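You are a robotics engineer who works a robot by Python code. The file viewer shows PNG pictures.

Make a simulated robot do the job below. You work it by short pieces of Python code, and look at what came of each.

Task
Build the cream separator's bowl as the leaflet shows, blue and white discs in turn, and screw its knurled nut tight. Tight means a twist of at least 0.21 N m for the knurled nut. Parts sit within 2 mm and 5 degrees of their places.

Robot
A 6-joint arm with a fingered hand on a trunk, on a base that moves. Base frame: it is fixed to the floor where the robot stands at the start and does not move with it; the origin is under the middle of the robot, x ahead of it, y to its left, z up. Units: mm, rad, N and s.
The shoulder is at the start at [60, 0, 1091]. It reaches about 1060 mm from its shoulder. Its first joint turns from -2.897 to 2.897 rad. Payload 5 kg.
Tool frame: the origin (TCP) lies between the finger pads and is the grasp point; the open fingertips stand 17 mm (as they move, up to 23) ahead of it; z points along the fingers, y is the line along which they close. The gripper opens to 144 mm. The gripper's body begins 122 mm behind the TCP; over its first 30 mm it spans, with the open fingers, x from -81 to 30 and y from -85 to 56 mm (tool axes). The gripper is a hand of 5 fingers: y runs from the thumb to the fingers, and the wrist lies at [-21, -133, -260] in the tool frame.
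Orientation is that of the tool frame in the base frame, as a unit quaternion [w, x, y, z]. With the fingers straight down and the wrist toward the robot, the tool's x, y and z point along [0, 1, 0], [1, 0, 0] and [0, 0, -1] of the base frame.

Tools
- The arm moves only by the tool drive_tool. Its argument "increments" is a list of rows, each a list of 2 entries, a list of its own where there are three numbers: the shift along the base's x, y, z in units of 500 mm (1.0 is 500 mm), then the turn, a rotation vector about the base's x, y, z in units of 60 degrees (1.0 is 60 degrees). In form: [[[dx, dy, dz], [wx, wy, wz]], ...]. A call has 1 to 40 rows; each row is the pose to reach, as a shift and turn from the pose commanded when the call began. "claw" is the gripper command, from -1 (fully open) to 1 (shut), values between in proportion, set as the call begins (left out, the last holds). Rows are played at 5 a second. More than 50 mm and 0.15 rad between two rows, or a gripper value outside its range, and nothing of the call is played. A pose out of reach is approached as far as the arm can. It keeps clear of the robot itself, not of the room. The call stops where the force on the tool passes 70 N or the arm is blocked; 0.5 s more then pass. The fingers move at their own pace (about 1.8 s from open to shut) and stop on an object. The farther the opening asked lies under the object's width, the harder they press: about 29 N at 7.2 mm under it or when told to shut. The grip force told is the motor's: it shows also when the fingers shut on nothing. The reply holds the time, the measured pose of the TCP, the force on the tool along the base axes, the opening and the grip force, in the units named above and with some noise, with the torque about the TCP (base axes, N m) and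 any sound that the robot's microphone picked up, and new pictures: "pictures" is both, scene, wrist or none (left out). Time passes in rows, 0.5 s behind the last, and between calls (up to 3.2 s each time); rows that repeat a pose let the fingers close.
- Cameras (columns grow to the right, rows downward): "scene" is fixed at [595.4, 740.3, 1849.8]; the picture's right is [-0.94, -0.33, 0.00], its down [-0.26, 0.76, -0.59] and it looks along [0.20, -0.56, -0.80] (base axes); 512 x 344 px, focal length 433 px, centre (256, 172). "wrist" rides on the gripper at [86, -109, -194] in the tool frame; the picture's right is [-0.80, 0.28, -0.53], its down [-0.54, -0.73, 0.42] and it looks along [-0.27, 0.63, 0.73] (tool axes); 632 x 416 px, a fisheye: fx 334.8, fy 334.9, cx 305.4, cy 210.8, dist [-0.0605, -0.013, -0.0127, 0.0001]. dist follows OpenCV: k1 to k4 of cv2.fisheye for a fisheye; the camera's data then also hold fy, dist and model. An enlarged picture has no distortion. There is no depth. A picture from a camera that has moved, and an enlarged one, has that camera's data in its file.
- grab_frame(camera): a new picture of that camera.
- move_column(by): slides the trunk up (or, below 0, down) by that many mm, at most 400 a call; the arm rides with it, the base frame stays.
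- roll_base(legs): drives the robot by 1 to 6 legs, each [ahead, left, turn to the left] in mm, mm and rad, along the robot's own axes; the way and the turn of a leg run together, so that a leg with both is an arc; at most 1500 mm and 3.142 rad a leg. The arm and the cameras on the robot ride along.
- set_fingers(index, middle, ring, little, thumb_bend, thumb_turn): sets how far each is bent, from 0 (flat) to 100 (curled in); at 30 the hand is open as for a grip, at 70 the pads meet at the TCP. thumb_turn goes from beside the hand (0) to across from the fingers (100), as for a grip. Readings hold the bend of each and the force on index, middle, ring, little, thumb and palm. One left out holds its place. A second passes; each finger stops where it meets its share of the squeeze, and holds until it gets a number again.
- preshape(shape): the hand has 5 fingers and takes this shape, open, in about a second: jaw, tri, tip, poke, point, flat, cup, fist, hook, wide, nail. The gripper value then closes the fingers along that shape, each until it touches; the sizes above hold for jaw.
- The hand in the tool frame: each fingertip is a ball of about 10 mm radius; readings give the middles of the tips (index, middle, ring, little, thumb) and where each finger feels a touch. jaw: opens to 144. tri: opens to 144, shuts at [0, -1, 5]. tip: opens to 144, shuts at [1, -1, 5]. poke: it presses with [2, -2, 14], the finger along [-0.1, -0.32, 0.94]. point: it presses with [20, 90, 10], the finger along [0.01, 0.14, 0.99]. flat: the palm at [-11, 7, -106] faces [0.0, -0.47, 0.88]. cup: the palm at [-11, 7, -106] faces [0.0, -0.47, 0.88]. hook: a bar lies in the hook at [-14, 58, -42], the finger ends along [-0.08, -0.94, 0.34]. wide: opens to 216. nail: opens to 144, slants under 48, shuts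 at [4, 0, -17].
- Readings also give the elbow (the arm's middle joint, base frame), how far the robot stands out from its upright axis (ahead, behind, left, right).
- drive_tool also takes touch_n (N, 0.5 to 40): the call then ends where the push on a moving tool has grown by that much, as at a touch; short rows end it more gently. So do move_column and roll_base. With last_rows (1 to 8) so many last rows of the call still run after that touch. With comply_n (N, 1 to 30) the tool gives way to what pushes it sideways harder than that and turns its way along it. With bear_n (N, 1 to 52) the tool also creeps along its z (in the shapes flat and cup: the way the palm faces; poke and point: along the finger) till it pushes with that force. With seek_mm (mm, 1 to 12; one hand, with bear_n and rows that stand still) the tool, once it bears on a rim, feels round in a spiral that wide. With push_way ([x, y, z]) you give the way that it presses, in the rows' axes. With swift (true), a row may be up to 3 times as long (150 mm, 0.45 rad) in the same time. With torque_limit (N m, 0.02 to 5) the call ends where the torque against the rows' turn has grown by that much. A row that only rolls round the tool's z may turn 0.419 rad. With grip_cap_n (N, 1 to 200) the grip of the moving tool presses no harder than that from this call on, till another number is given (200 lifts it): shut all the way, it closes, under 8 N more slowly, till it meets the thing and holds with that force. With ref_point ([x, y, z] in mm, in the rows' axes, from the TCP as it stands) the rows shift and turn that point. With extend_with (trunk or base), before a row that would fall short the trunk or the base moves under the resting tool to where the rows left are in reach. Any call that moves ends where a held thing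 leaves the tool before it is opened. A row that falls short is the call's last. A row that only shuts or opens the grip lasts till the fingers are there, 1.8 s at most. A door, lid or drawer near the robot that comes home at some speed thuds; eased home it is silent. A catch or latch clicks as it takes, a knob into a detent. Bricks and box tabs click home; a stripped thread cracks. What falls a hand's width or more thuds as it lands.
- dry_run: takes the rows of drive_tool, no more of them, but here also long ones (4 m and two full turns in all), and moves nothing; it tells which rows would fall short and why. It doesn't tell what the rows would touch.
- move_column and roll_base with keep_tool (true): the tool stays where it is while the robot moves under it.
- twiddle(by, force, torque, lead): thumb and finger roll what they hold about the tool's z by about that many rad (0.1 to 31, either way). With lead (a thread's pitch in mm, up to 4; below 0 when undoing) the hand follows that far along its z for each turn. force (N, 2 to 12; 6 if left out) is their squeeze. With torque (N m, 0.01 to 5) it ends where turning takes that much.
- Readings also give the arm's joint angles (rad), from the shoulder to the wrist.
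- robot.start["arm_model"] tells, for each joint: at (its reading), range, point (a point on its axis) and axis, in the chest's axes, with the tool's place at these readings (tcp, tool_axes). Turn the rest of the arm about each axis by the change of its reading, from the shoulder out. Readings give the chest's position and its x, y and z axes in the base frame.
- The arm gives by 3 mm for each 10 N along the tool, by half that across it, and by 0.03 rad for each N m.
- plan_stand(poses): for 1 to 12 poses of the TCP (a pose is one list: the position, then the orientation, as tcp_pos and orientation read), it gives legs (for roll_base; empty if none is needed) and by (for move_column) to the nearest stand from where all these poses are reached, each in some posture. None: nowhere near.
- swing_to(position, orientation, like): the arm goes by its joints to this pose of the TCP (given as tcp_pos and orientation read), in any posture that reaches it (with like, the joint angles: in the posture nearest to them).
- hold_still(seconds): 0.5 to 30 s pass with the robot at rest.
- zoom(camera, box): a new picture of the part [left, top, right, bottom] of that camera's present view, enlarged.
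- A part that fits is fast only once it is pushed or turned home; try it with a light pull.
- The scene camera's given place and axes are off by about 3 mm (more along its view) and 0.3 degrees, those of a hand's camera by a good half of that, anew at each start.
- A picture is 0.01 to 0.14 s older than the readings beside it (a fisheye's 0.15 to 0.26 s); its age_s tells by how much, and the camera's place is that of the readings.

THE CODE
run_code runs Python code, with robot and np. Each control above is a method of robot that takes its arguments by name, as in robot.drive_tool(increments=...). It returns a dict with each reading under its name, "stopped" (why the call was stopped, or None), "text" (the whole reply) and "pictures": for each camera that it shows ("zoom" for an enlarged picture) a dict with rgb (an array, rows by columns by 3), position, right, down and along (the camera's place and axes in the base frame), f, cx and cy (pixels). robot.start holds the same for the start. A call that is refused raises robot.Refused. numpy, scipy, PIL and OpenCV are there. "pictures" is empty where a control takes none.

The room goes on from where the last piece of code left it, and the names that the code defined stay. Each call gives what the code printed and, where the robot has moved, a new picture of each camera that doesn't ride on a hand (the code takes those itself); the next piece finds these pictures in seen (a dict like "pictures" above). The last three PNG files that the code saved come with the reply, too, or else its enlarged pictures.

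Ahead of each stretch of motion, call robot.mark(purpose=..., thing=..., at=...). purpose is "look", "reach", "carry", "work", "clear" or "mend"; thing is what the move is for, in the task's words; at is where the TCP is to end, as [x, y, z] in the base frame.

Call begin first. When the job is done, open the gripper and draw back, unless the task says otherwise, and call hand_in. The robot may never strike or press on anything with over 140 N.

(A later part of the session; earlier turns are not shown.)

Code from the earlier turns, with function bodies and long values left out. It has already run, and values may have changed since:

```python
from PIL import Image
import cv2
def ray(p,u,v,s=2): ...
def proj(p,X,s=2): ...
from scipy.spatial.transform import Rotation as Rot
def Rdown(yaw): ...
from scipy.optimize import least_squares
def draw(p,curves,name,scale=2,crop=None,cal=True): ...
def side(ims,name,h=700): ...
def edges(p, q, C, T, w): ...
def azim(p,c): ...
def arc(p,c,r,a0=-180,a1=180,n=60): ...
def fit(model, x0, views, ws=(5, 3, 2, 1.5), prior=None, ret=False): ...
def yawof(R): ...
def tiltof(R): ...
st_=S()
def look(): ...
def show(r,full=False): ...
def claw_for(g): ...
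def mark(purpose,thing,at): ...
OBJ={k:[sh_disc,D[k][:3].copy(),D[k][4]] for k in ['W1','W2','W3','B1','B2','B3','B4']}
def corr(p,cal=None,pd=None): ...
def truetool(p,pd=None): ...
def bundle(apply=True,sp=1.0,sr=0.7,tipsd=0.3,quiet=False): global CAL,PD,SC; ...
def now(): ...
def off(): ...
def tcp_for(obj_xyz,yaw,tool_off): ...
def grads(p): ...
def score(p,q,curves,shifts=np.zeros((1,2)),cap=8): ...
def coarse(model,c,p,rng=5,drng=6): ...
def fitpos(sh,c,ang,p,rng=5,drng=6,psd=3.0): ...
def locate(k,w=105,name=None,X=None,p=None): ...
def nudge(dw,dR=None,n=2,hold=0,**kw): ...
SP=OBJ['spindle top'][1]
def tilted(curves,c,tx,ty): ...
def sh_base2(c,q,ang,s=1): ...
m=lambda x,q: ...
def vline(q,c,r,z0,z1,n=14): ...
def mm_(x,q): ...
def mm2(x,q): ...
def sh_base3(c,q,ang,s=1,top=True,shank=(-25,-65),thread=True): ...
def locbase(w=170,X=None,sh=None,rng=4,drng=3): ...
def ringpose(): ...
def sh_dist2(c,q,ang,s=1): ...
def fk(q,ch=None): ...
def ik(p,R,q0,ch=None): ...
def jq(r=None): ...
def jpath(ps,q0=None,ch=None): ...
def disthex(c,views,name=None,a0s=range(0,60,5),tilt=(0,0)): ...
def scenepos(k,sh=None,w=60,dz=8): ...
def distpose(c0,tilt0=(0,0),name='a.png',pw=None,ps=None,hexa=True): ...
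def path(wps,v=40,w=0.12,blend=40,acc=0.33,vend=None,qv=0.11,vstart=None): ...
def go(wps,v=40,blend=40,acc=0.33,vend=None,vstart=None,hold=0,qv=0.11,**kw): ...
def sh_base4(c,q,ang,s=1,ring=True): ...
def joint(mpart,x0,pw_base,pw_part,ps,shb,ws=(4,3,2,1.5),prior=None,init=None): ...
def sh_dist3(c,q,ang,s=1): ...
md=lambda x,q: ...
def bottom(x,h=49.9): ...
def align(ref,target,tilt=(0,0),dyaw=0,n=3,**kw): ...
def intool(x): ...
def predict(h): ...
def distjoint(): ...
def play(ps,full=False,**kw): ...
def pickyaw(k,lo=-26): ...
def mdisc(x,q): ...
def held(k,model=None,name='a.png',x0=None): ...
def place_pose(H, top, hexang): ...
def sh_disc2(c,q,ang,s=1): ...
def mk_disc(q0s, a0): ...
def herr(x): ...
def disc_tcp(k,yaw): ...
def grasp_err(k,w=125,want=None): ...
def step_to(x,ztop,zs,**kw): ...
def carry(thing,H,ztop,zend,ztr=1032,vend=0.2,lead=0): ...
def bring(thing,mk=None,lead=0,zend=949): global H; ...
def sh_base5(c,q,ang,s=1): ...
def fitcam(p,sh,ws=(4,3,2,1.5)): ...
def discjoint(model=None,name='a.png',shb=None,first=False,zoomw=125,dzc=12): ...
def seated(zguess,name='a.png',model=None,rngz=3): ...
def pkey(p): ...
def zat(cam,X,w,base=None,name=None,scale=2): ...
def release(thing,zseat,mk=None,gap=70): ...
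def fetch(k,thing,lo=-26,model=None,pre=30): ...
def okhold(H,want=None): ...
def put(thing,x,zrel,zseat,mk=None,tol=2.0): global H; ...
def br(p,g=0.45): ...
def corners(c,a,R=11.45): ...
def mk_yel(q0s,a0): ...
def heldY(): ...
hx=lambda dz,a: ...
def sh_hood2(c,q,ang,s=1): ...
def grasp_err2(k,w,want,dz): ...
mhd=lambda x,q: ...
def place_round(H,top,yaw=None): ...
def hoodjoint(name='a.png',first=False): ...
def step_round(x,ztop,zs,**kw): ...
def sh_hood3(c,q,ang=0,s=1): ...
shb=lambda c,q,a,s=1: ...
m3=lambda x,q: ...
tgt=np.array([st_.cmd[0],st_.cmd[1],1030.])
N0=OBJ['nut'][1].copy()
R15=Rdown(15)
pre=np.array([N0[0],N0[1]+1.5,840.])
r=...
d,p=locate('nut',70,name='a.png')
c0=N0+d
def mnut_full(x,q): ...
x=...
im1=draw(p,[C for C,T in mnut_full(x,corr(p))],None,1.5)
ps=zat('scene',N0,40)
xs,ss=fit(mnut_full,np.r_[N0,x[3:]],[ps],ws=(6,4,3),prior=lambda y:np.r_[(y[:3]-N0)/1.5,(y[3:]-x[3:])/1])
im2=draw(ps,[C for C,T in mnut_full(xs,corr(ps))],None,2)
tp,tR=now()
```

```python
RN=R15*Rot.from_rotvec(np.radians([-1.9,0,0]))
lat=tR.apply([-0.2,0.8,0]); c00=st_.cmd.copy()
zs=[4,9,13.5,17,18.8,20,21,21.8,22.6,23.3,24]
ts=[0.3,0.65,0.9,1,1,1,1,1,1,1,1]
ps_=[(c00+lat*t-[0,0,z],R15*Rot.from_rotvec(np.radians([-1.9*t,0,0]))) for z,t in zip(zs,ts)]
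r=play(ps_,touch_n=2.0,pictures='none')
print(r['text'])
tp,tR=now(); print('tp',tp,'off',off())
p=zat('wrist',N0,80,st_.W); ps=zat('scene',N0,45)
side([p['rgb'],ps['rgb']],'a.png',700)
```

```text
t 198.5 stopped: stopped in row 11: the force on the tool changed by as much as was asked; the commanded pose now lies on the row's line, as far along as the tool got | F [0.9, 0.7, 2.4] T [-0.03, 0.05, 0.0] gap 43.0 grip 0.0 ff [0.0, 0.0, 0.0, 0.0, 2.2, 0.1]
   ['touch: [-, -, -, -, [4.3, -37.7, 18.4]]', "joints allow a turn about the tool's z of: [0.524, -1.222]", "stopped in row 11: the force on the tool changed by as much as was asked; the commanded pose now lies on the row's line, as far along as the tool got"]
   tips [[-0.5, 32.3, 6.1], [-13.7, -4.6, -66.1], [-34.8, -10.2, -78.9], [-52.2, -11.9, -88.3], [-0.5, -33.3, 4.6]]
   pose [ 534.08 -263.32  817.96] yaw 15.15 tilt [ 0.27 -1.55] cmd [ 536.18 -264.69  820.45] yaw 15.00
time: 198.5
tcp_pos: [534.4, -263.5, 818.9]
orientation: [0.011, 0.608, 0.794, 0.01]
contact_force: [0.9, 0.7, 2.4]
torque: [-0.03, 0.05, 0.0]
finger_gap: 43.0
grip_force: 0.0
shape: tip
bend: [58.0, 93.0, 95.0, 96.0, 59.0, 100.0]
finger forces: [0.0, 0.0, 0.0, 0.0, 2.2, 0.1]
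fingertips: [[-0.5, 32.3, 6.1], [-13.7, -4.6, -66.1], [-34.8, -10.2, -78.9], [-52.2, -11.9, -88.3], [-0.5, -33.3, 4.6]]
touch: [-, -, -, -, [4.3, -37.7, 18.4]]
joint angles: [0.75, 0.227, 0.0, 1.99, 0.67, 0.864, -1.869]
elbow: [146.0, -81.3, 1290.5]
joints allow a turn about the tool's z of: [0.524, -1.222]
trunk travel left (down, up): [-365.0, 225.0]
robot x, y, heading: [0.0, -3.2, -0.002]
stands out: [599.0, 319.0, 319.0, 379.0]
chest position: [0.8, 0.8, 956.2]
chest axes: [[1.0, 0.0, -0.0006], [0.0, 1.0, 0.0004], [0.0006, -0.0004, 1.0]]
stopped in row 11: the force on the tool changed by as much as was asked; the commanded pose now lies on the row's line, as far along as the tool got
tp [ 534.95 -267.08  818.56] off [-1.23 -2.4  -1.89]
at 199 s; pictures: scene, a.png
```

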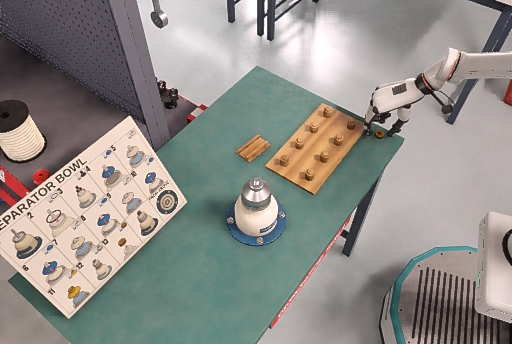

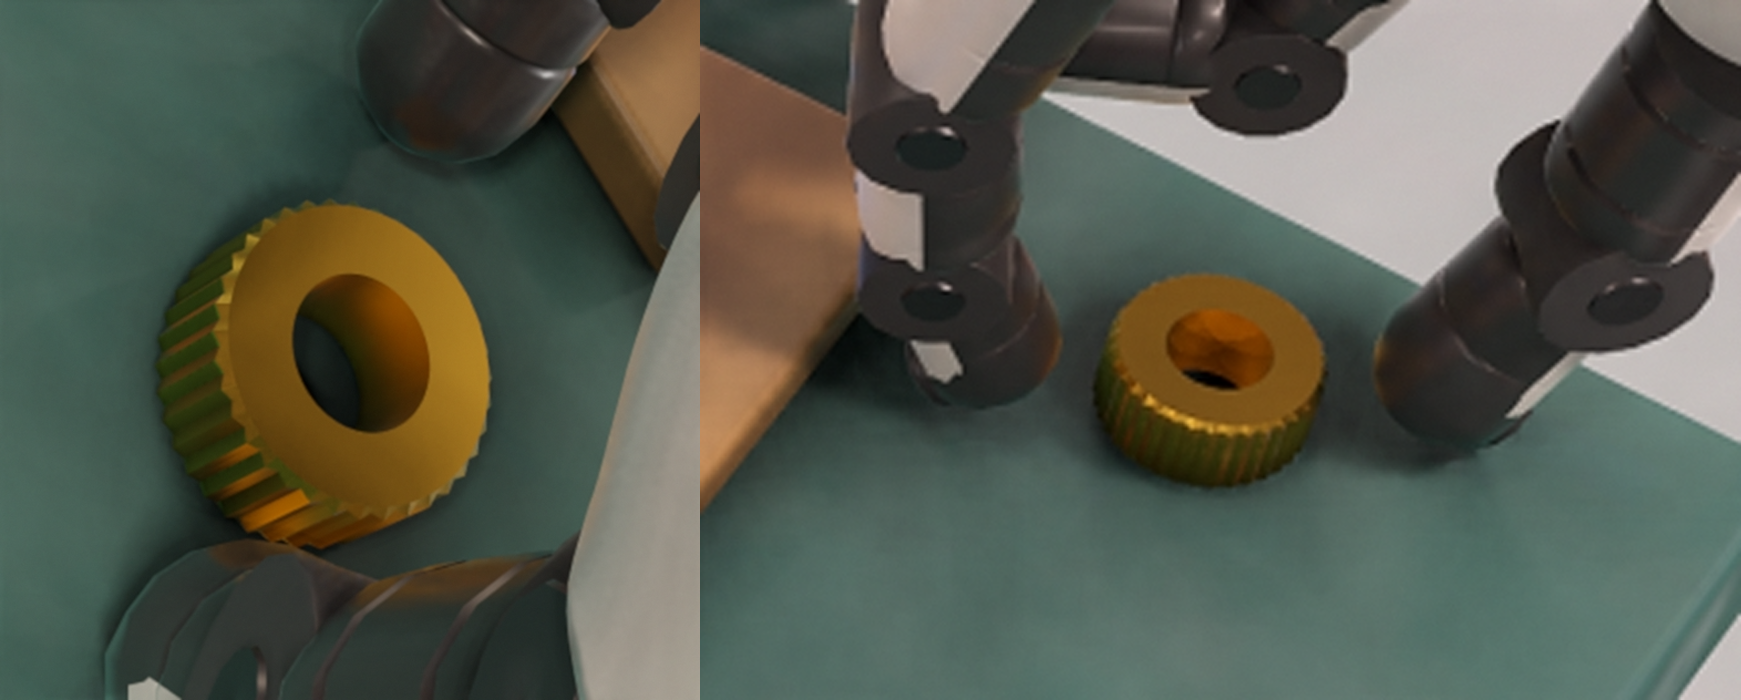

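```python
look(); now()
p=zat('wrist',N0,70,st_.W)
def mnut(x,q):
    c=x[:3]; cs=[arc(q,c,7.27,n=30),arc(q,c,14.14,100,260,15),arc(q,c-[0,0,12.2],7.27,140,220,8),arc(q,c-[0,0,11.5],15.0,-70,20,12)]
    return tilted(cs,c,x[3],x[4]) if len(x)>3 else cs
c1=coarse(mnut,N0,p,4,0)
x,s_=fit(mnut,c1,[p],ws=(5,4,3,2),prior=lambda x:(x-c1)/1.0); print(x-N0,s_)
draw(p,[C for C,T in mnut(x,corr(p))],'a.png',1.3)
tp,tR=now(); print('nut in tool',tR.inv().apply(x-tp))
# slide along the view ray to the known height over the table (thumb nail contact)
tz=(tp+tR.apply([4.3,-37.7,18.4]))[2]; o=corr(p)['position']; dd=(x-o)/np.linalg.norm(x-o)
x2=x+dd*((tz+12.1-x[2])/dd[2]); print('table',tz,'nut',x2,'in tool',tR.inv().apply(x2-tp))
```

```text
[-0.84 -1.51  0.31] (0.34, 0.76, 67)
nut in tool [-0.48 -0.73  5.35]
table 799.1305288494226 nut [ 535.85 -268.26  811.23] in tool [-1.36  0.36  7.35]
at 199 s; pictures: a.png
```

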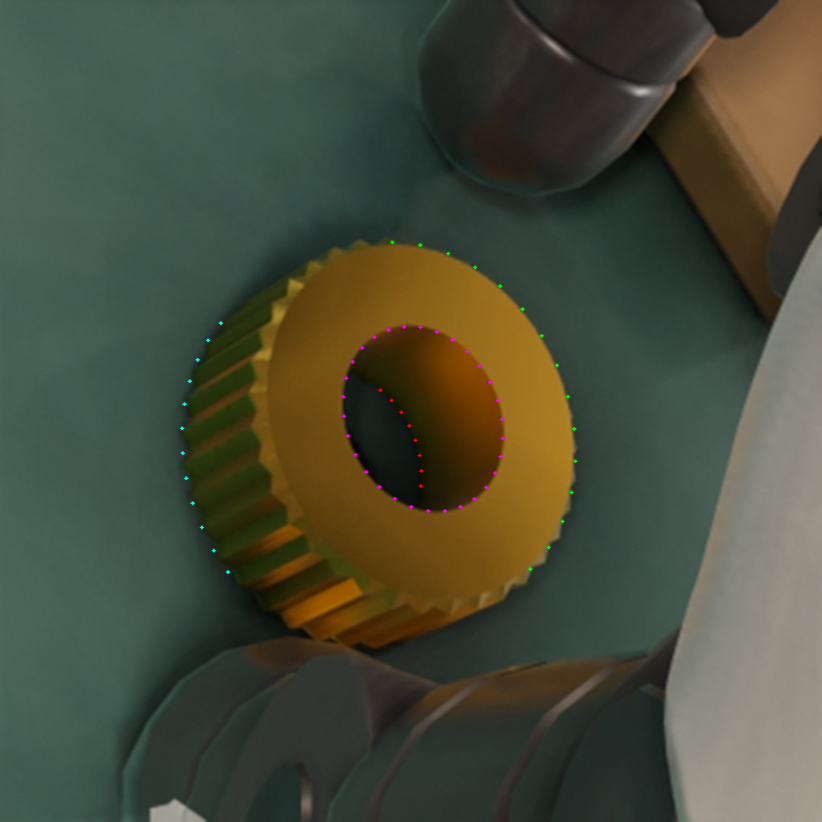

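```python
ps=zat('scene',N0,40)
qs=corr(ps)
xs,ss=fit(mnut,N0,[ps],ws=(5,4,3),prior=lambda y:(y-N0)/1.0); print(xs-N0,ss)
tips=np.array(st_.last['fingertips'])
def ball(q,c,r,a0,a1,n=14):
    d=c-q['position']; d/=np.linalg.norm(d); e1=q['right']-d*(q['right']@d); e1/=np.linalg.norm(e1); e2=np.cross(d,e1)
    a=np.radians(np.linspace(a0,a1,n)); return c+r*(np.outer(np.cos(a),e1)+np.outer(np.sin(a),e2)),np.outer(-np.sin(a),e1)+np.outer(np.cos(a),e2)
ci,ct=tp+tR.apply(tips[0]),tp+tR.apply(tips[4])
mb=lambda y,q:[ball(q,ci+y[:3],y[3],-10,85),ball(q,ct+y[:3],y[4],100,200)]
y,sy=fit(mb,np.r_[0,1.5,0,10,10],[ps],ws=(10,6,4,3),prior=lambda y:np.r_[y[:3]/3,(y[3:]-10)/1]); print(y,sy)
im1=draw(ps,[C for C,T in mb(y,qs)+mnut(xs,qs)],None,2)
qw=corr(p)
mbw=lambda y,q:[ball(q,ci+y[:3],y[3],60,190),ball(q,ct+y[:3],y[4],235,300)]
im2=draw(p,[C for C,T in mbw(np.r_[0,0,0,y[3:]],qw)],None,1.3)
side([im1,im2],'a.png',750)
# nut relative to the tool: scene ray (shifted by tool offset) against wrist ray
o1=qs['position']-y[:3]; d1=(xs-qs['position']); d1/=np.linalg.norm(d1)
A=np.stack([d1,-dd],1); t=np.linalg.lstsq(A,o-o1,rcond=None)[0]; Xa,Xb=o1+d1*t[0],o+dd*t[1]
print(tR.inv().apply(Xa-tp),tR.inv().apply(Xb-tp))
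```

```text
[-0.08  0.2   0.03] (0.25, 0.88, 68)
[-0.35  0.68 -0.57  9.86 12.32] (0.28, 0.83, 30)
[-1.21  0.09  6.64] [-1.09  0.02  6.73]
at 199 s; pictures: a.png
```

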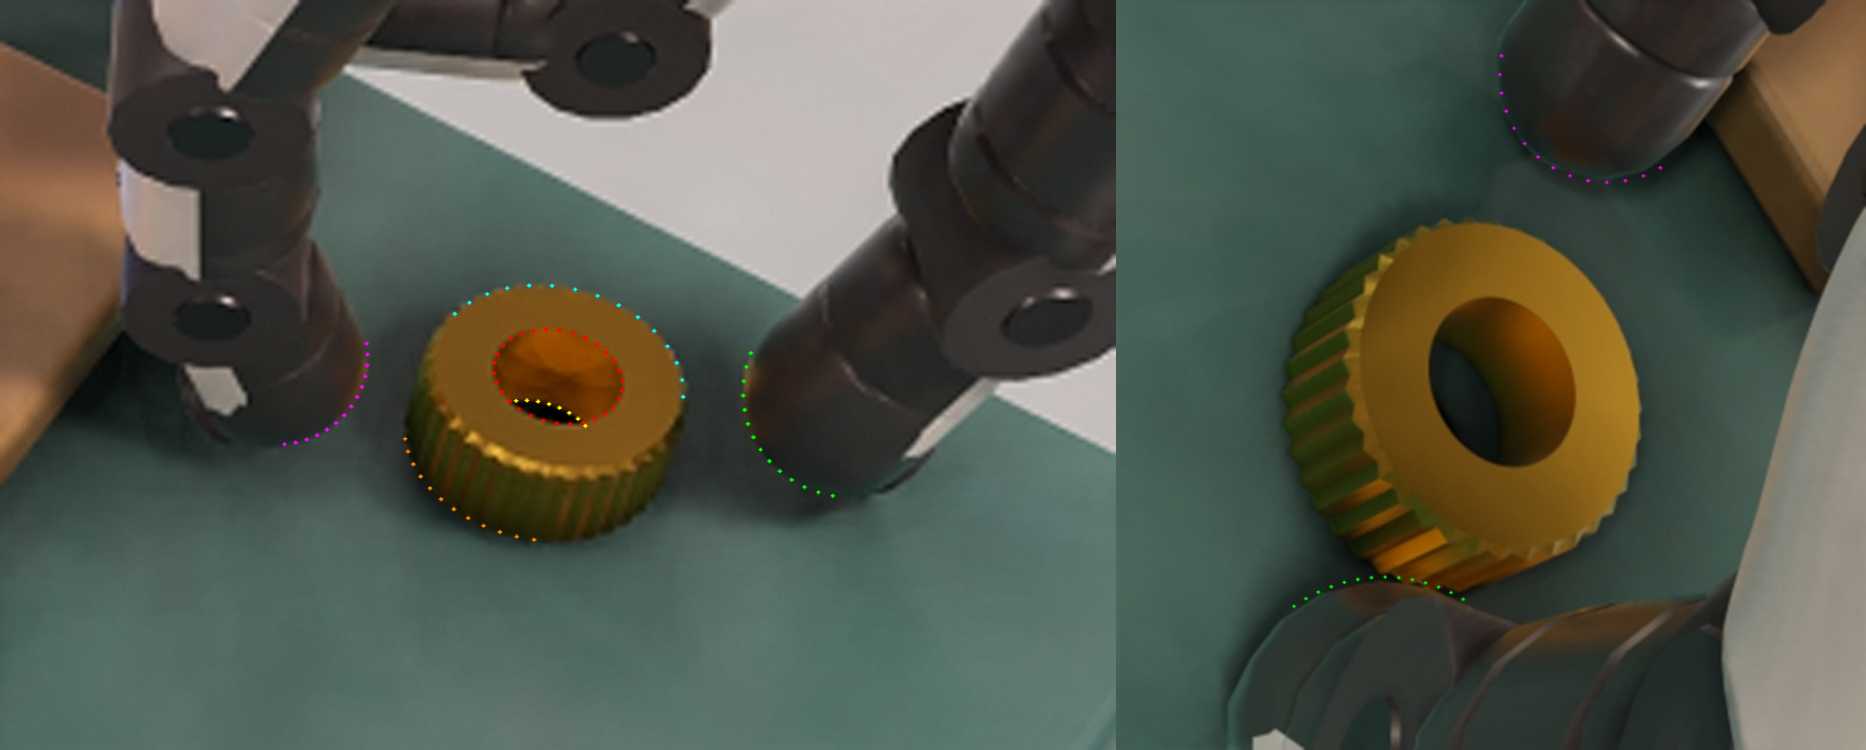

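```python
sh=tR.apply([-0.7,0.2,0]); sh[2]=0
r=nudge(sh,n=1,hold=5,claw=1.0,grip_cap_n=6,bear_n=3,pictures='none')
print(r['text'])
look(); tp,tR=now()
p=zat('wrist',N0,70,st_.W); ps=zat('scene',N0,40)
side([p['rgb'],ps['rgb']],'a.png',700)
```

```text
t 201.3 stopped: None | F [0.3, -0.2, 1.9] T [0.02, 0.06, 0.01] gap 27.6 grip 5.7 ff [4.7, 0.0, 0.1, 0.0, 7.2, 0.1]
   ['mean force: [-0.39, -0.12, 2.81]', 'touch: [[0.4, 14.5, 5.7], -, -, -, [1.6, -19.7, 8.7]]', "joints allow a turn about the tool's z of: [0.524, -1.222]"]
   tips [[1.3, 23.0, 4.9], [-12.7, -2.9, -84.4], [-35.6, -5.5, -93.5], [-52.6, -7.8, -99.6], [0.3, -24.4, 3.9]]
   pose [ 534.71 -263.07  817.17] yaw 15.06 tilt [ 0.38 -1.85] cmd [ 536.81 -264.45  819.67] yaw 15.06
time: 201.3
tcp_pos: [533.8, -264.2, 818.5]
orientation: [0.012, 0.608, 0.794, 0.013]
contact_force: [0.3, -0.2, 1.9]
mean force: [-0.39, -0.12, 2.81]
torque: [0.02, 0.06, 0.01]
finger_gap: 27.6
grip_force: 5.7
shape: tip
bend: [63.0, 100.0, 100.0, 100.0, 63.0, 100.0]
finger forces: [4.7, 0.0, 0.1, 0.0, 7.2, 0.1]
fingertips: [[1.3, 23.0, 4.9], [-12.7, -2.9, -84.4], [-35.6, -5.5, -93.5], [-52.6, -7.8, -99.6], [0.3, -24.4, 3.9]]
touch: [[0.4, 14.5, 5.7], -, -, -, [1.6, -19.7, 8.7]]
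joint angles: [0.752, 0.23, 0.0, 1.99, 0.679, 0.866, -1.88]
elbow: [145.9, -79.5, 1290.4]
joints allow a turn about the tool's z of: [0.524, -1.222]
trunk travel left (down, up): [-365.0, 225.0]
robot x, y, heading: [0.0, -3.2, -0.002]
stands out: [596.0, 319.0, 319.0, 380.0]
chest position: [0.7, 0.8, 956.1]
chest axes: [[1.0, 0.0, -0.0005], [0.0, 1.0, 0.0004], [0.0005, -0.0004, 1.0]]
at 201 s; pictures: scene, a.png
```

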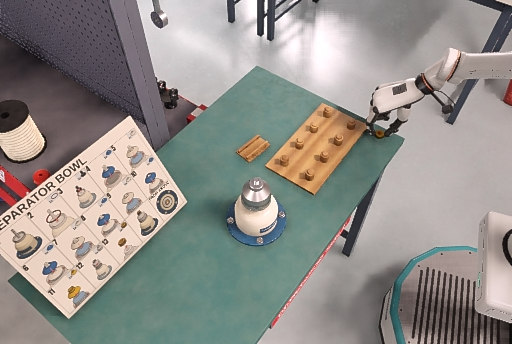

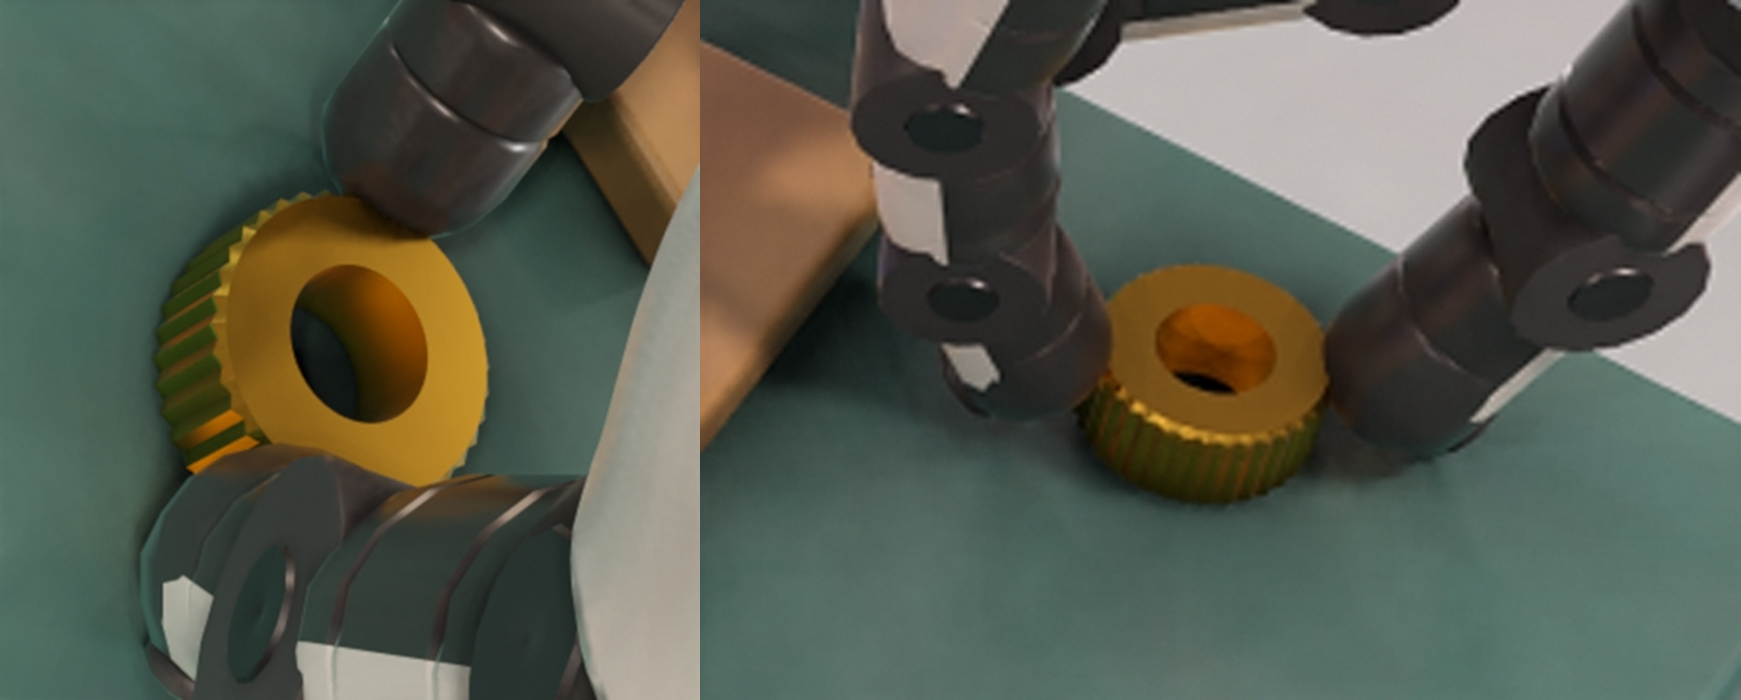

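```python
mark('carry','knurled nut',[SP[0],SP[1],SP[2]+16])
c00=st_.cmd.copy()
r=play([(c00+[0,0,z],st_.cmdR) for z in (3,9,17,24)],pictures='none')
tp,tR=now()
def nutpose(x0,name=None,w=70,rng=3):
    p=zat('wrist',x0[:3],w,st_.W); mm=lambda c,q:mnutH(np.r_[c,x0[3:5]],q)
    c1=coarse(mm,x0[:3],p,rng,0)
    x,s_=fit(mnutH,np.r_[c1,x0[3:5]],[p],ws=(6,4,3,2),prior=lambda x:np.r_[(x[:3]-c1)/0.7,(x[3:5]-x0[3:5])/4])
    return x,s_,p
def mnutH(x,q):
    c=x[:3]; cs=[arc(q,c,7.27,n=30),arc(q,c,14.14,150,215,8),arc(q,c-[0,0,12.2],7.27,140,220,8),arc(q,c-[0,0,11.5],15.0,-70,10,12)]
    return tilted(cs,c,x[3],x[4])
x0=np.r_[tp+tR.apply([-0.5,0,5.7]),0,0]
x,s_,p=nutpose(x0); print(x,s_,'in tool',intool(x)[0])
ps=zat('scene',x[:3],40)
side([draw(p,[C for C,T in mnutH(x,corr(p))],None,1.3),ps['rgb']],'a.png',700)
```

```text
t 202.5 stopped: None | F [-0.4, -0.1, -0.8] T [0.01, 0.0, 0.02] gap 27.6 grip 6.3 ff [4.7, 0.1, 0.1, 0.0, 4.7, 0.0]
   ['touch: [[0.0, 14.8, 5.5], -, -, -, [-0.6, -15.0, 4.2]]', "joints allow a turn about the tool's z of: [0.524, -1.222]"]
   tips [[1.3, 23.0, 4.9], [-12.7, -2.9, -84.4], [-35.6, -5.5, -93.5], [-52.6, -7.8, -99.6], [0.3, -24.4, 3.9]]
   pose [ 534.79 -263.76  840.22] yaw 15.12 tilt [ 0.37 -2.04] cmd [ 536.81 -264.45  843.67] yaw 15.06
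[ 536.35 -268.06  835.      0.11   -1.1 ] (0.3, 0.78, 59) in tool [-0.67  0.32  5.84]
at 203 s; pictures: scene, a.png
```

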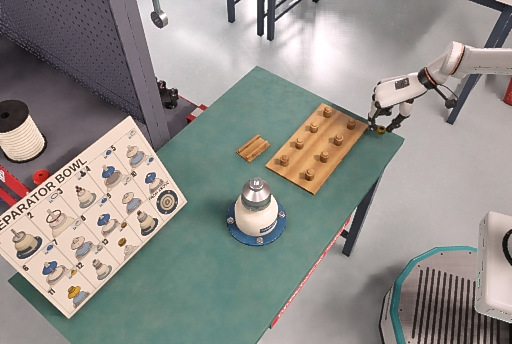

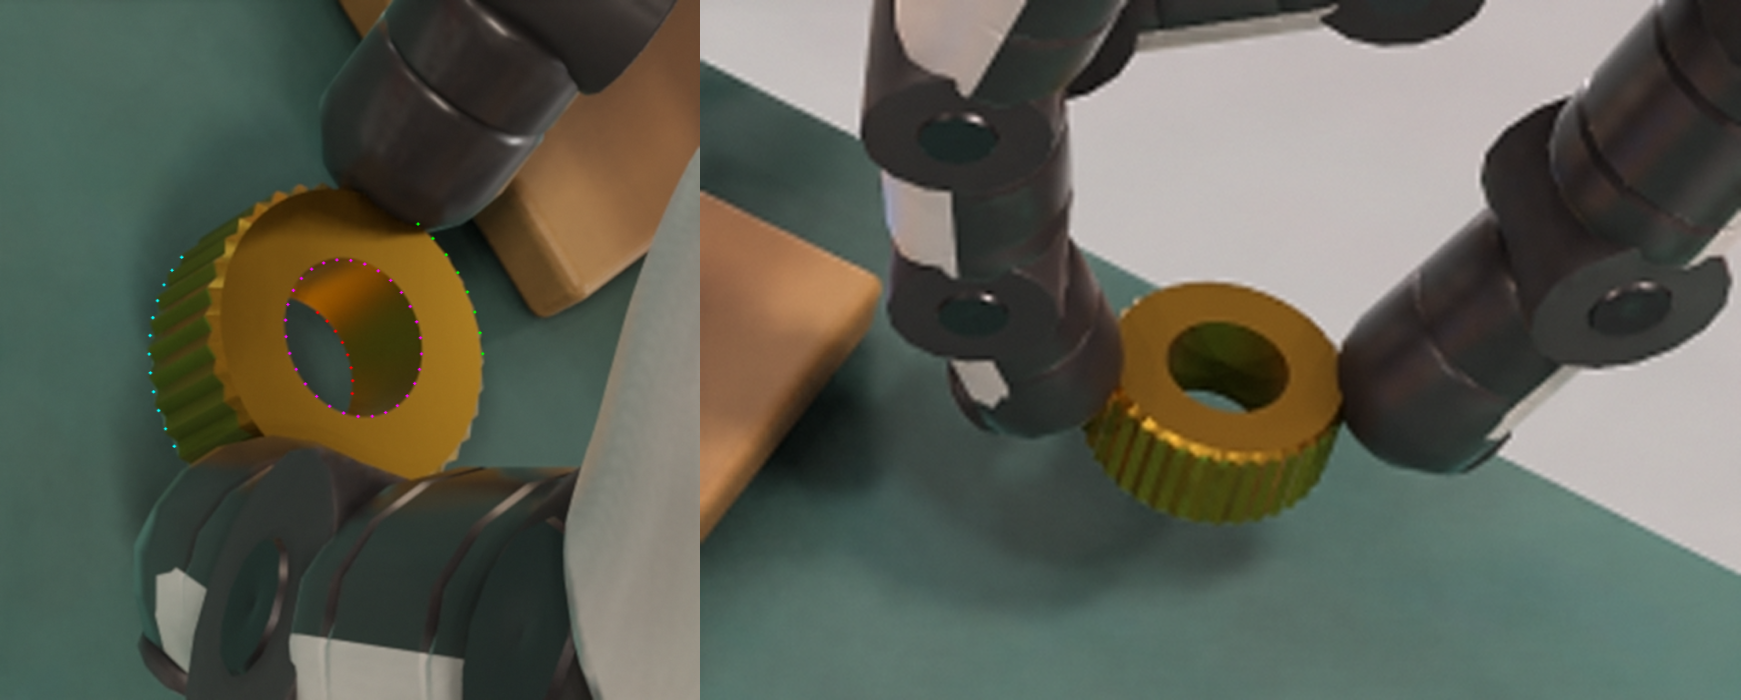

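```python
H=intool(np.r_[tp+tR.apply([-0.5,0.1,5.4]),0.05,-0.45])
pp,RP=place_round(H,SP+[0,0,12+11]); print(pp,tiltof(RP),yawof(RP))
o_=np.array([-0.8,-1.5,-1.9])
pre=pp-o_
c00=st_.cmd.copy()
r=go([(c00+[0,0,75],st_.cmdR),(np.array([740,56,1030.]),RP),(pre+[0,0,26],RP),(pre,RP)],v=36,blend=40,vend=0.2,acc=0.25,pictures='none')
def nutjoint(name='a.png',first=False):
    pw=locbase(220,SP-[0,0,60],sh=shb,rng=5 if first else 3,drng=3 if first else 1.5); x0=predict(H)[:5]
    xw,sw,pw2=nutpose(x0,w=90)
    ps=zat('scene',x0[:3]-[0,0,14],45)
    mS=lambda x,q:tilted([arc(q,x[:3],7.27,n=30),arc(q,x[:3],14.14,135,225,10),arc(q,x[:3]-[0,0,11.5],15.0,-55,55,14)],x[:3],x[3],x[4])
    cs=coarse(lambda c,q:mS(np.r_[c,xw[3:]],q),xw[:3],ps,3,0)
    xs,ss=fit(mS,np.r_[cs,xw[3:]],[ps],ws=(4,3,2),prior=lambda x:np.r_[(x[:3]-cs)/0.7,(x[3:]-xw[3:])/2])
    o,d=ray(corr(ps),*proj(corr(ps),xs[:3])[0]); o2=corr(pw2)['position']; d2=xw[:3]-o2; d2/=np.linalg.norm(d2)
    t=np.linalg.lstsq(np.stack([d,-d2],1),o2-o,rcond=None)[0]; Xa,Xb=o+d*t[0],o2+d2*t[1]
    sp=lambda q:[arc(q,SP,5.7,n=20)[0]]
    side([draw(pw,[C for C,T in shb(SP,corr(pw),0)],None),draw(pw2,[C for C,T in mnutH(xw,corr(pw2))]+sp(corr(pw2)),None),draw(ps,[C for C,T in mS(xs,corr(ps))]+sp(corr(ps)),None)],name,560)
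    print('wrist',xw[:3]-SP,xw[3:],sw,'\nscene',xs[:3]-SP,xs[3:],ss,'\ncrossed',Xa-SP,Xb-SP,'in tool',intool(np.r_[Xb,0,0])[0],'pred',x0[:3]-SP,x0[3:],'off',off())
    return np.r_[(Xa+Xb)/2,(xw[3:]+xs[3:])/2]
x=nutjoint(first=True)
```

```text
[ 805.93  158.37 1019.67] [ 0.31 -1.59] 15.00154681769956
22 rows; q5 min 0.90
t 208.1 stopped: None | F [0.3, -0.7, -0.8] T [-0.01, -0.01, -0.03] gap 28.6 grip 2.9 ff [2.2, 0.1, 0.1, 0.0, 2.2, 0.0]
   ['touch: [[-1.3, 16.4, 6.0], -, -, -, [-1.8, -14.3, 4.6]]', "joints allow a turn about the tool's z of: [1.222, -0.698]"]
   tips [[0.6, 24.3, 5.8], [-12.2, -5.4, -77.2], [-34.5, -7.8, -86.5], [-51.0, -9.8, -94.8], [0.3, -24.4, 3.9]]
   pose [ 803.99  159.01 1017.65] yaw 15.10 tilt [ 0.4  -1.59] cmd [ 806.73  159.87 1021.57] yaw 15.00
base in wrist [ 0.61 -2.99 -0.9 ] (0.01, 0.99, 137) delta [ 0.26 -0.78  1.5 ]
wrist [ 0.08 -0.67 20.68] [-0.27  0.49] (0.3, 0.72, 53) 
scene [-0.86 -1.09 20.7 ] [-0.29  0.54] (0.27, 0.88, 58) 
crossed [-1.24 -0.03 22.21] [-1.08 -0.2  22.37] in tool [-0.73  0.66  5.52] pred [-1.68 -0.13 22.48] [ 0.08 -0.  ] off [-2.48 -1.63 -2.42]
at 208 s; pictures: scene, a.png
```

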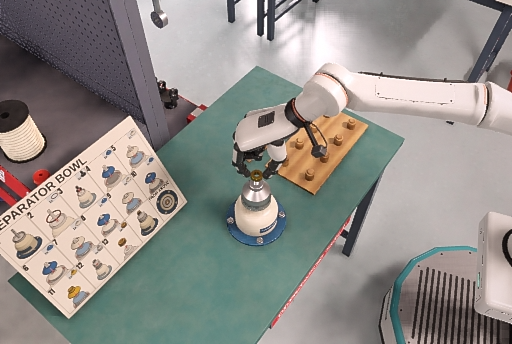

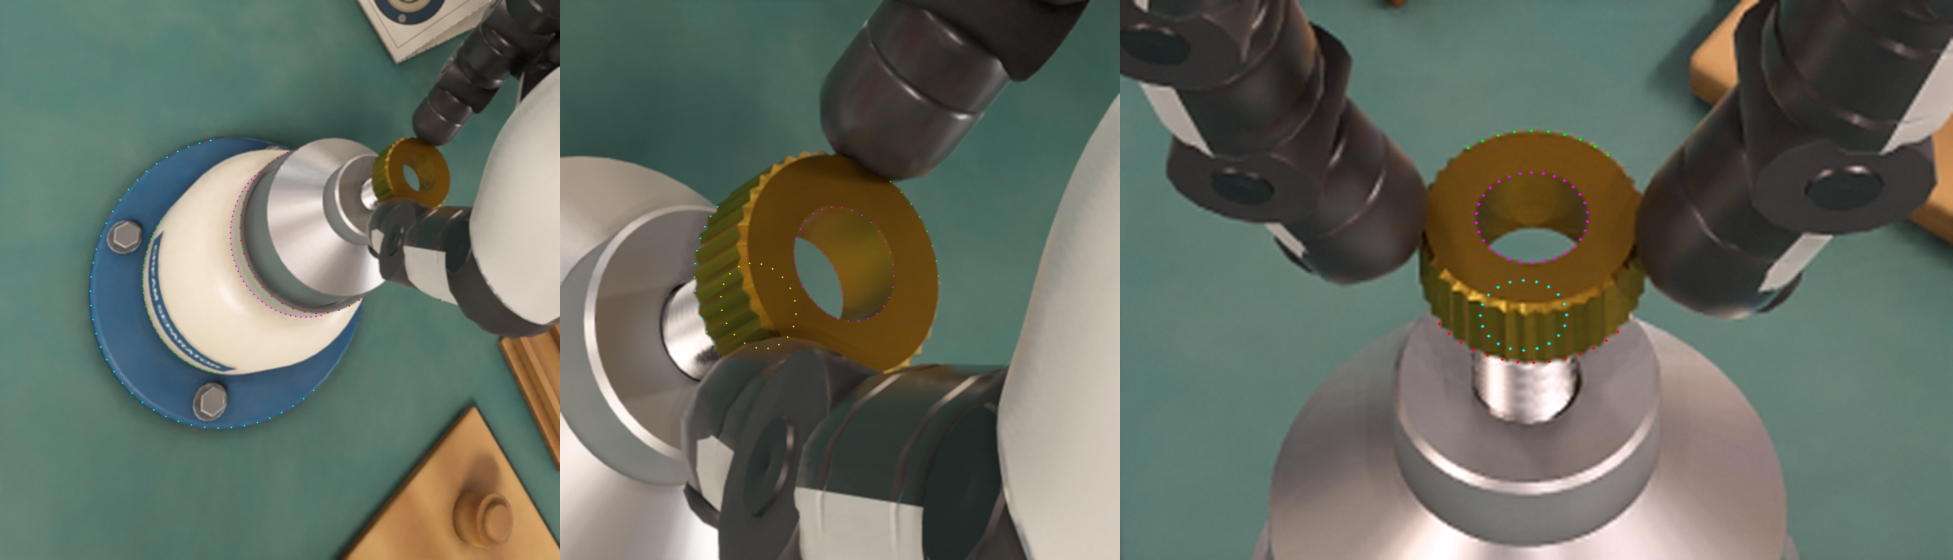

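```python
H=intool(np.r_[x[:3],x[3:5]*0.6])
dv=np.array([SP[0]-x[0],SP[1]-x[1],0]); c00=st_.cmd.copy()
r=play([(c00+dv*t-[0,0,z],st_.cmdR) for t,z in ((0.6,2.5),(1,5.5),(1,8.0))],pictures='none')
x=nutjoint()
```

```text
t 209.0 stopped: None | F [0.8, -0.2, -0.2] T [0.01, 0.0, 0.02] gap 28.6 grip 2.4 ff [2.2, 0.1, 0.1, 0.0, 2.1, 0.0]
   ['touch: [[-1.2, 15.9, 5.9], -, -, -, [-0.9, -14.3, 5.1]]', "joints allow a turn about the tool's z of: [1.222, -0.873]"]
   tips [[0.6, 24.3, 5.8], [-12.2, -5.4, -77.2], [-34.5, -7.8, -86.5], [-51.0, -9.8, -94.8], [0.3, -24.4, 3.9]]
   pose [ 806.19  158.86 1010.6 ] yaw 15.13 tilt [ 0.42 -1.49] cmd [ 807.89  159.98 1013.57] yaw 15.00
base in wrist [ 0.18  1.69 -0.57] (0.05, 0.99, 137) delta [ 0.08 -2.46  2.07]
wrist [ 1.65 -2.37 14.91] [-0.34  0.85] (0.37, 0.76, 55) 
scene [ 0.86 -1.51 14.04] [0.85 0.92] (0.31, 0.9, 59) 
crossed [ 0.86 -1.51 14.04] [ 1.69 -2.39 14.85] in tool [-1.26  1.27  6.58] pred [ 0.85 -1.96 15.81] [-0.15  0.41] off [-1.62 -3.59 -0.91]
at 209 s; pictures: scene, a.png
```

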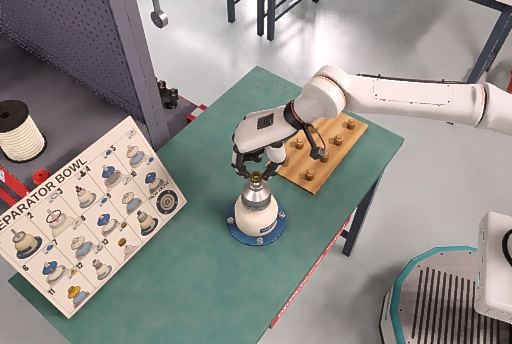

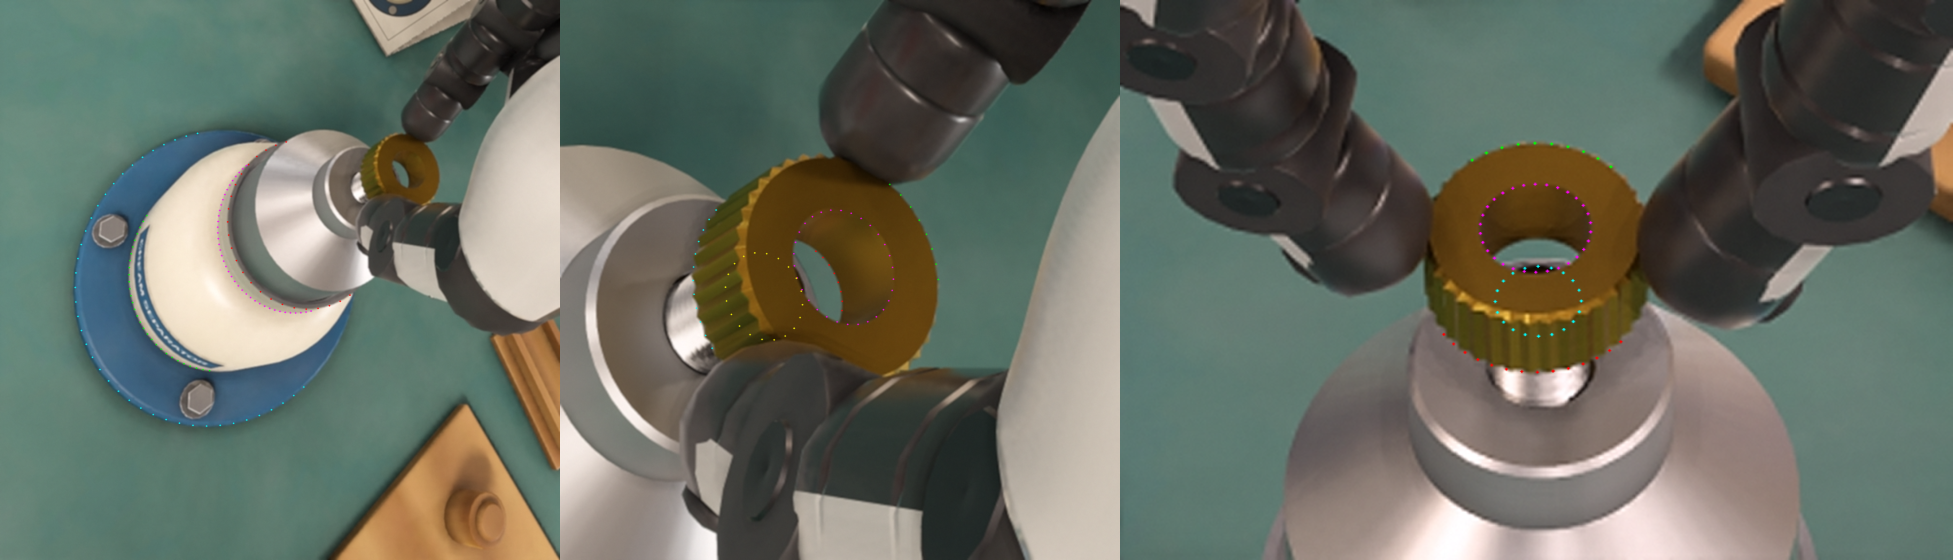

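```python
look(); x=nutjoint()
look(); x=nutjoint()
```

```text
base in wrist [0.03 0.01 0.05] (0.02, 1.0, 136) delta [ 0.05 -2.48  2.02]
wrist [ 1.48 -2.31 15.06] [-0.32  0.79] (0.44, 0.66, 53) 
scene [ 0.71 -1.33 14.13] [0.15 0.92] (0.29, 0.92, 59) 
crossed [ 0.76 -1.45 13.95] [ 1.65 -2.38 14.82] in tool [-1.24  1.26  6.56] pred [ 0.82 -1.97 15.76] [-0.15  0.41] off [-1.65 -3.61 -0.95]
base in wrist [-0.01 -0.    0.02] (0.01, 1.0, 136) delta [ 0.06 -2.48  2.  ]
wrist [ 1.62 -2.37 14.84] [-0.37  0.83] (0.41, 0.78, 54) 
scene [ 0.75 -1.46 13.94] [0.21 0.82] (0.29, 0.92, 59) 
crossed [ 0.75 -1.45 13.96] [ 1.63 -2.38 14.82] in tool [-1.23  1.25  6.54] pred [ 0.83 -1.97 15.74] [-0.15  0.41] off [-1.64 -3.6  -0.97]
at 209 s; pictures: a.png
```

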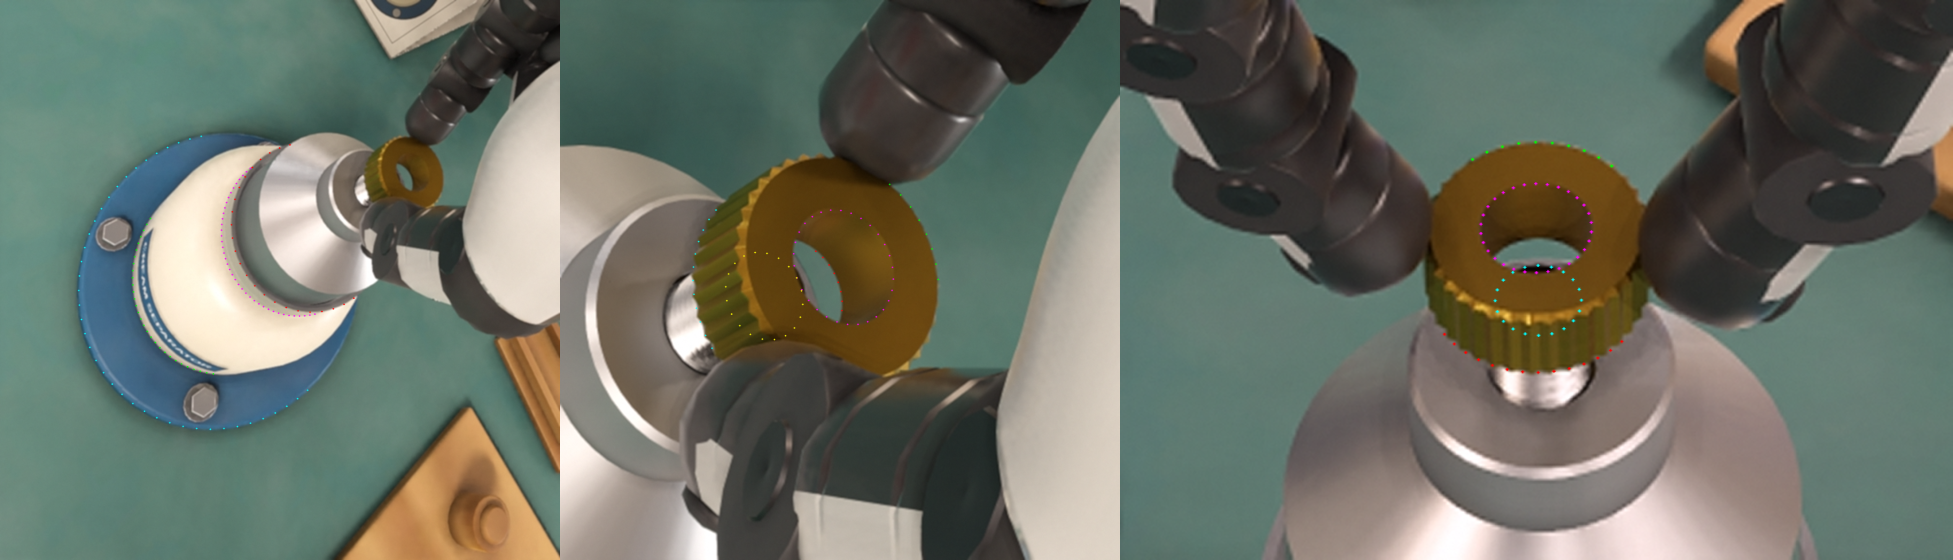

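```python
KN=SP-[0,0,13.6]
now(); pw=zat('wrist',SP+[0,0,0],95,st_.W); ps=zat('scene',SP+[0,0,0],36)
qw,qs=corr(pw),corr(ps)
def vline(q,c,r,sgn,z0,z1,n=6):
    az=np.radians(azim(q,c)+sgn*(90-np.degrees(np.arcsin(r/np.linalg.norm((q['position']-c)[:2])))))
    P=np.array([c+[r*np.cos(az),r*np.sin(az),z] for z in np.linspace(z0,z1,n)]); return P,np.tile([0,0,1.],(n,1))
mk=lambda c,q,a0,a1:[arc(q,c,16.4,a0,a1,30),arc(q,c-[0,0,1.2],17.6,max(a0,-80),min(a1,80),24),arc(q,c,7.6,max(a0,-80),min(a1,80),14)]
im1=draw(pw,[C for C,T in mk(KN,qw,-120,60)+[vline(qw,SP,7,-1,-13,-1),vline(qw,SP,7,1,-13,-1),arc(qw,SP,5.7,n=24)]],None,1.5)
im2=draw(ps,[C for C,T in mk(KN,qs,-100,100)+[vline(qs,SP,7,-1,-13,-1),vline(qs,SP,7,1,-13,-1),arc(qs,SP,5.7,n=24)]],None,2.5)
Image.fromarray(im1).save('a.png'); Image.fromarray(im2).save('b.png')
```

```text
at 209 s; pictures: a.png, b.png
```

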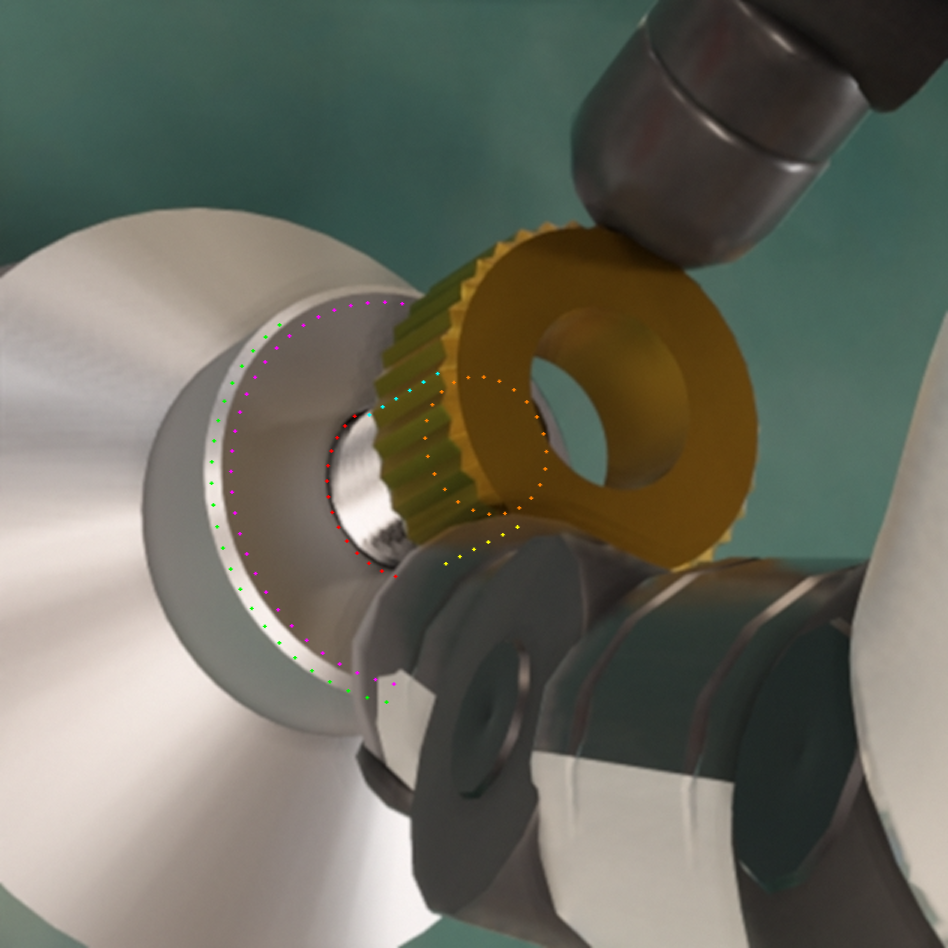

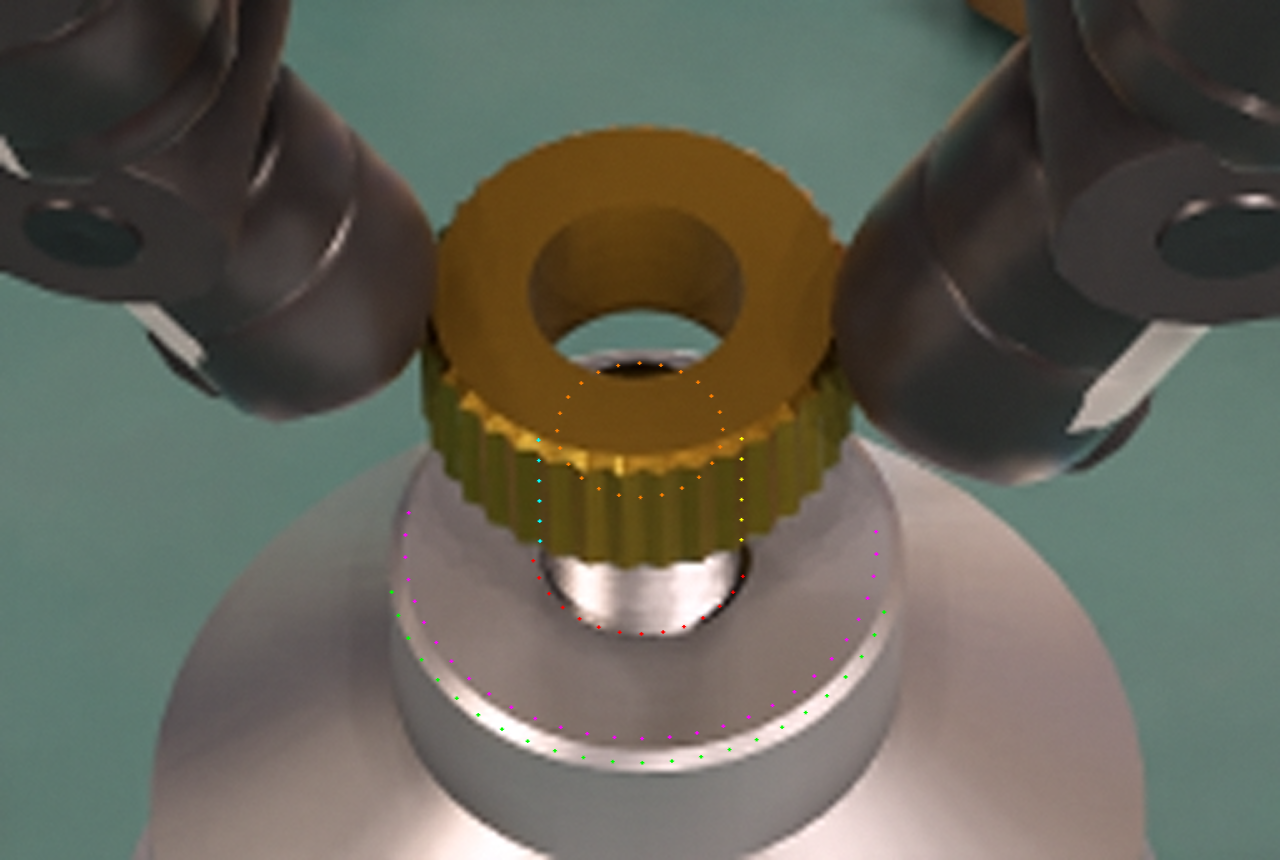

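```python
def knob(c,q,wr,r1=16.7,ch=1.0):
    a0,a1=(-110,55) if wr else (-85,85)
    return [arc(q,c,r1,a0,a1,30),arc(q,c-[0,0,ch],17.62,max(a0,-70),min(a1,70),24),arc(q,c,7.3,max(a0,-60),min(a1,60),12),arc(q,c-[0,0,13.83],17.62,-55,45,16)]
mS=lambda x,q:tilted([arc(q,x[:3],7.27,n=30),arc(q,x[:3],14.14,135,225,10),arc(q,x[:3]-[0,0,11.5],15.0,-55,55,14),arc(q,x[:3]-[0,0,12.2],7.27,140,220,8)],x[:3],x[3],x[4])
def nutknob(x0,name='a.png',bore=True):
    now(); pw=zat('wrist',SP-[0,0,4],100,st_.W); ps=zat('scene',SP-[0,0,4],38); qw,qs=corr(pw),corr(ps)
    sel=(lambda L,i:L) if bore else (lambda L,i:L[:i]+L[i+1:])
    def curves(y):
        d=y[8:11]
        return [(pw,qw,[(C-d,T) for C,T in sel(mnutH(y[:5],qw),2)+knob(y[5:8],qw,1,y[11],y[12])]),(ps,qs,sel(mS(y[:5],qs),3)+knob(y[5:8],qs,0,y[11],y[12]))]
    y=np.r_[x0[:5],KN,0,0,0,16.7,1.0]
    for w in (9,7,5,4,3):
        E=[[edges(p,q,C,T,w) for C,T in cs] for p,q,cs in curves(y)]
        def f(y):
            o=[(((proj(q,C,1)-e)*nn).sum(1))[ok] for (p,q,cs),Ev in zip(curves(y),E) for (C,T),(e,nn,ok) in zip(cs,Ev)]
            return np.concatenate(o+[(y[3:5]-x0[3:5])/2,(y[5:8]-KN)/[1,1,0.5],y[8:11]/1.5,(y[11:]-[16.7,1])/0.5])
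        s=least_squares(f,y,loss='cauchy',f_scale=0.5); y=s.x
    sd=np.sqrt(np.diag(np.linalg.inv(s.jac.T@s.jac)))*0.5
    side([draw(p,[C for C,T in cs],None,sc) for (p,q,cs),sc in zip(curves(y),(1.3,2.3))],name,780)
    print('nut-knob',y[:3]-y[5:8],'tilt',y[3:5],'knob-SP',y[5:8]-SP,'cam',y[8:11],y[11:],'sd',sd[:5],'med %.2f in %.2f'%(np.median(abs(s.fun)),np.mean(abs(s.fun)<0.7)))
    return y
y=nutknob(x)
tp,tR=now(); print('in tool',tR.inv().apply(y[:3]-y[8:11]-tp))
```

```text
nut-knob [ 1.62 -2.42 26.77] tilt [-0.08  0.9 ] knob-SP [ -0.53   0.32 -13.72] cam [ 3.43 -1.49 -7.75] [16.91  1.67] sd [0.09 0.23 0.34 0.22 0.23] med 0.31 in 0.75
in tool [ 1.5  -1.96  0.47]
at 209 s; pictures: a.png
```

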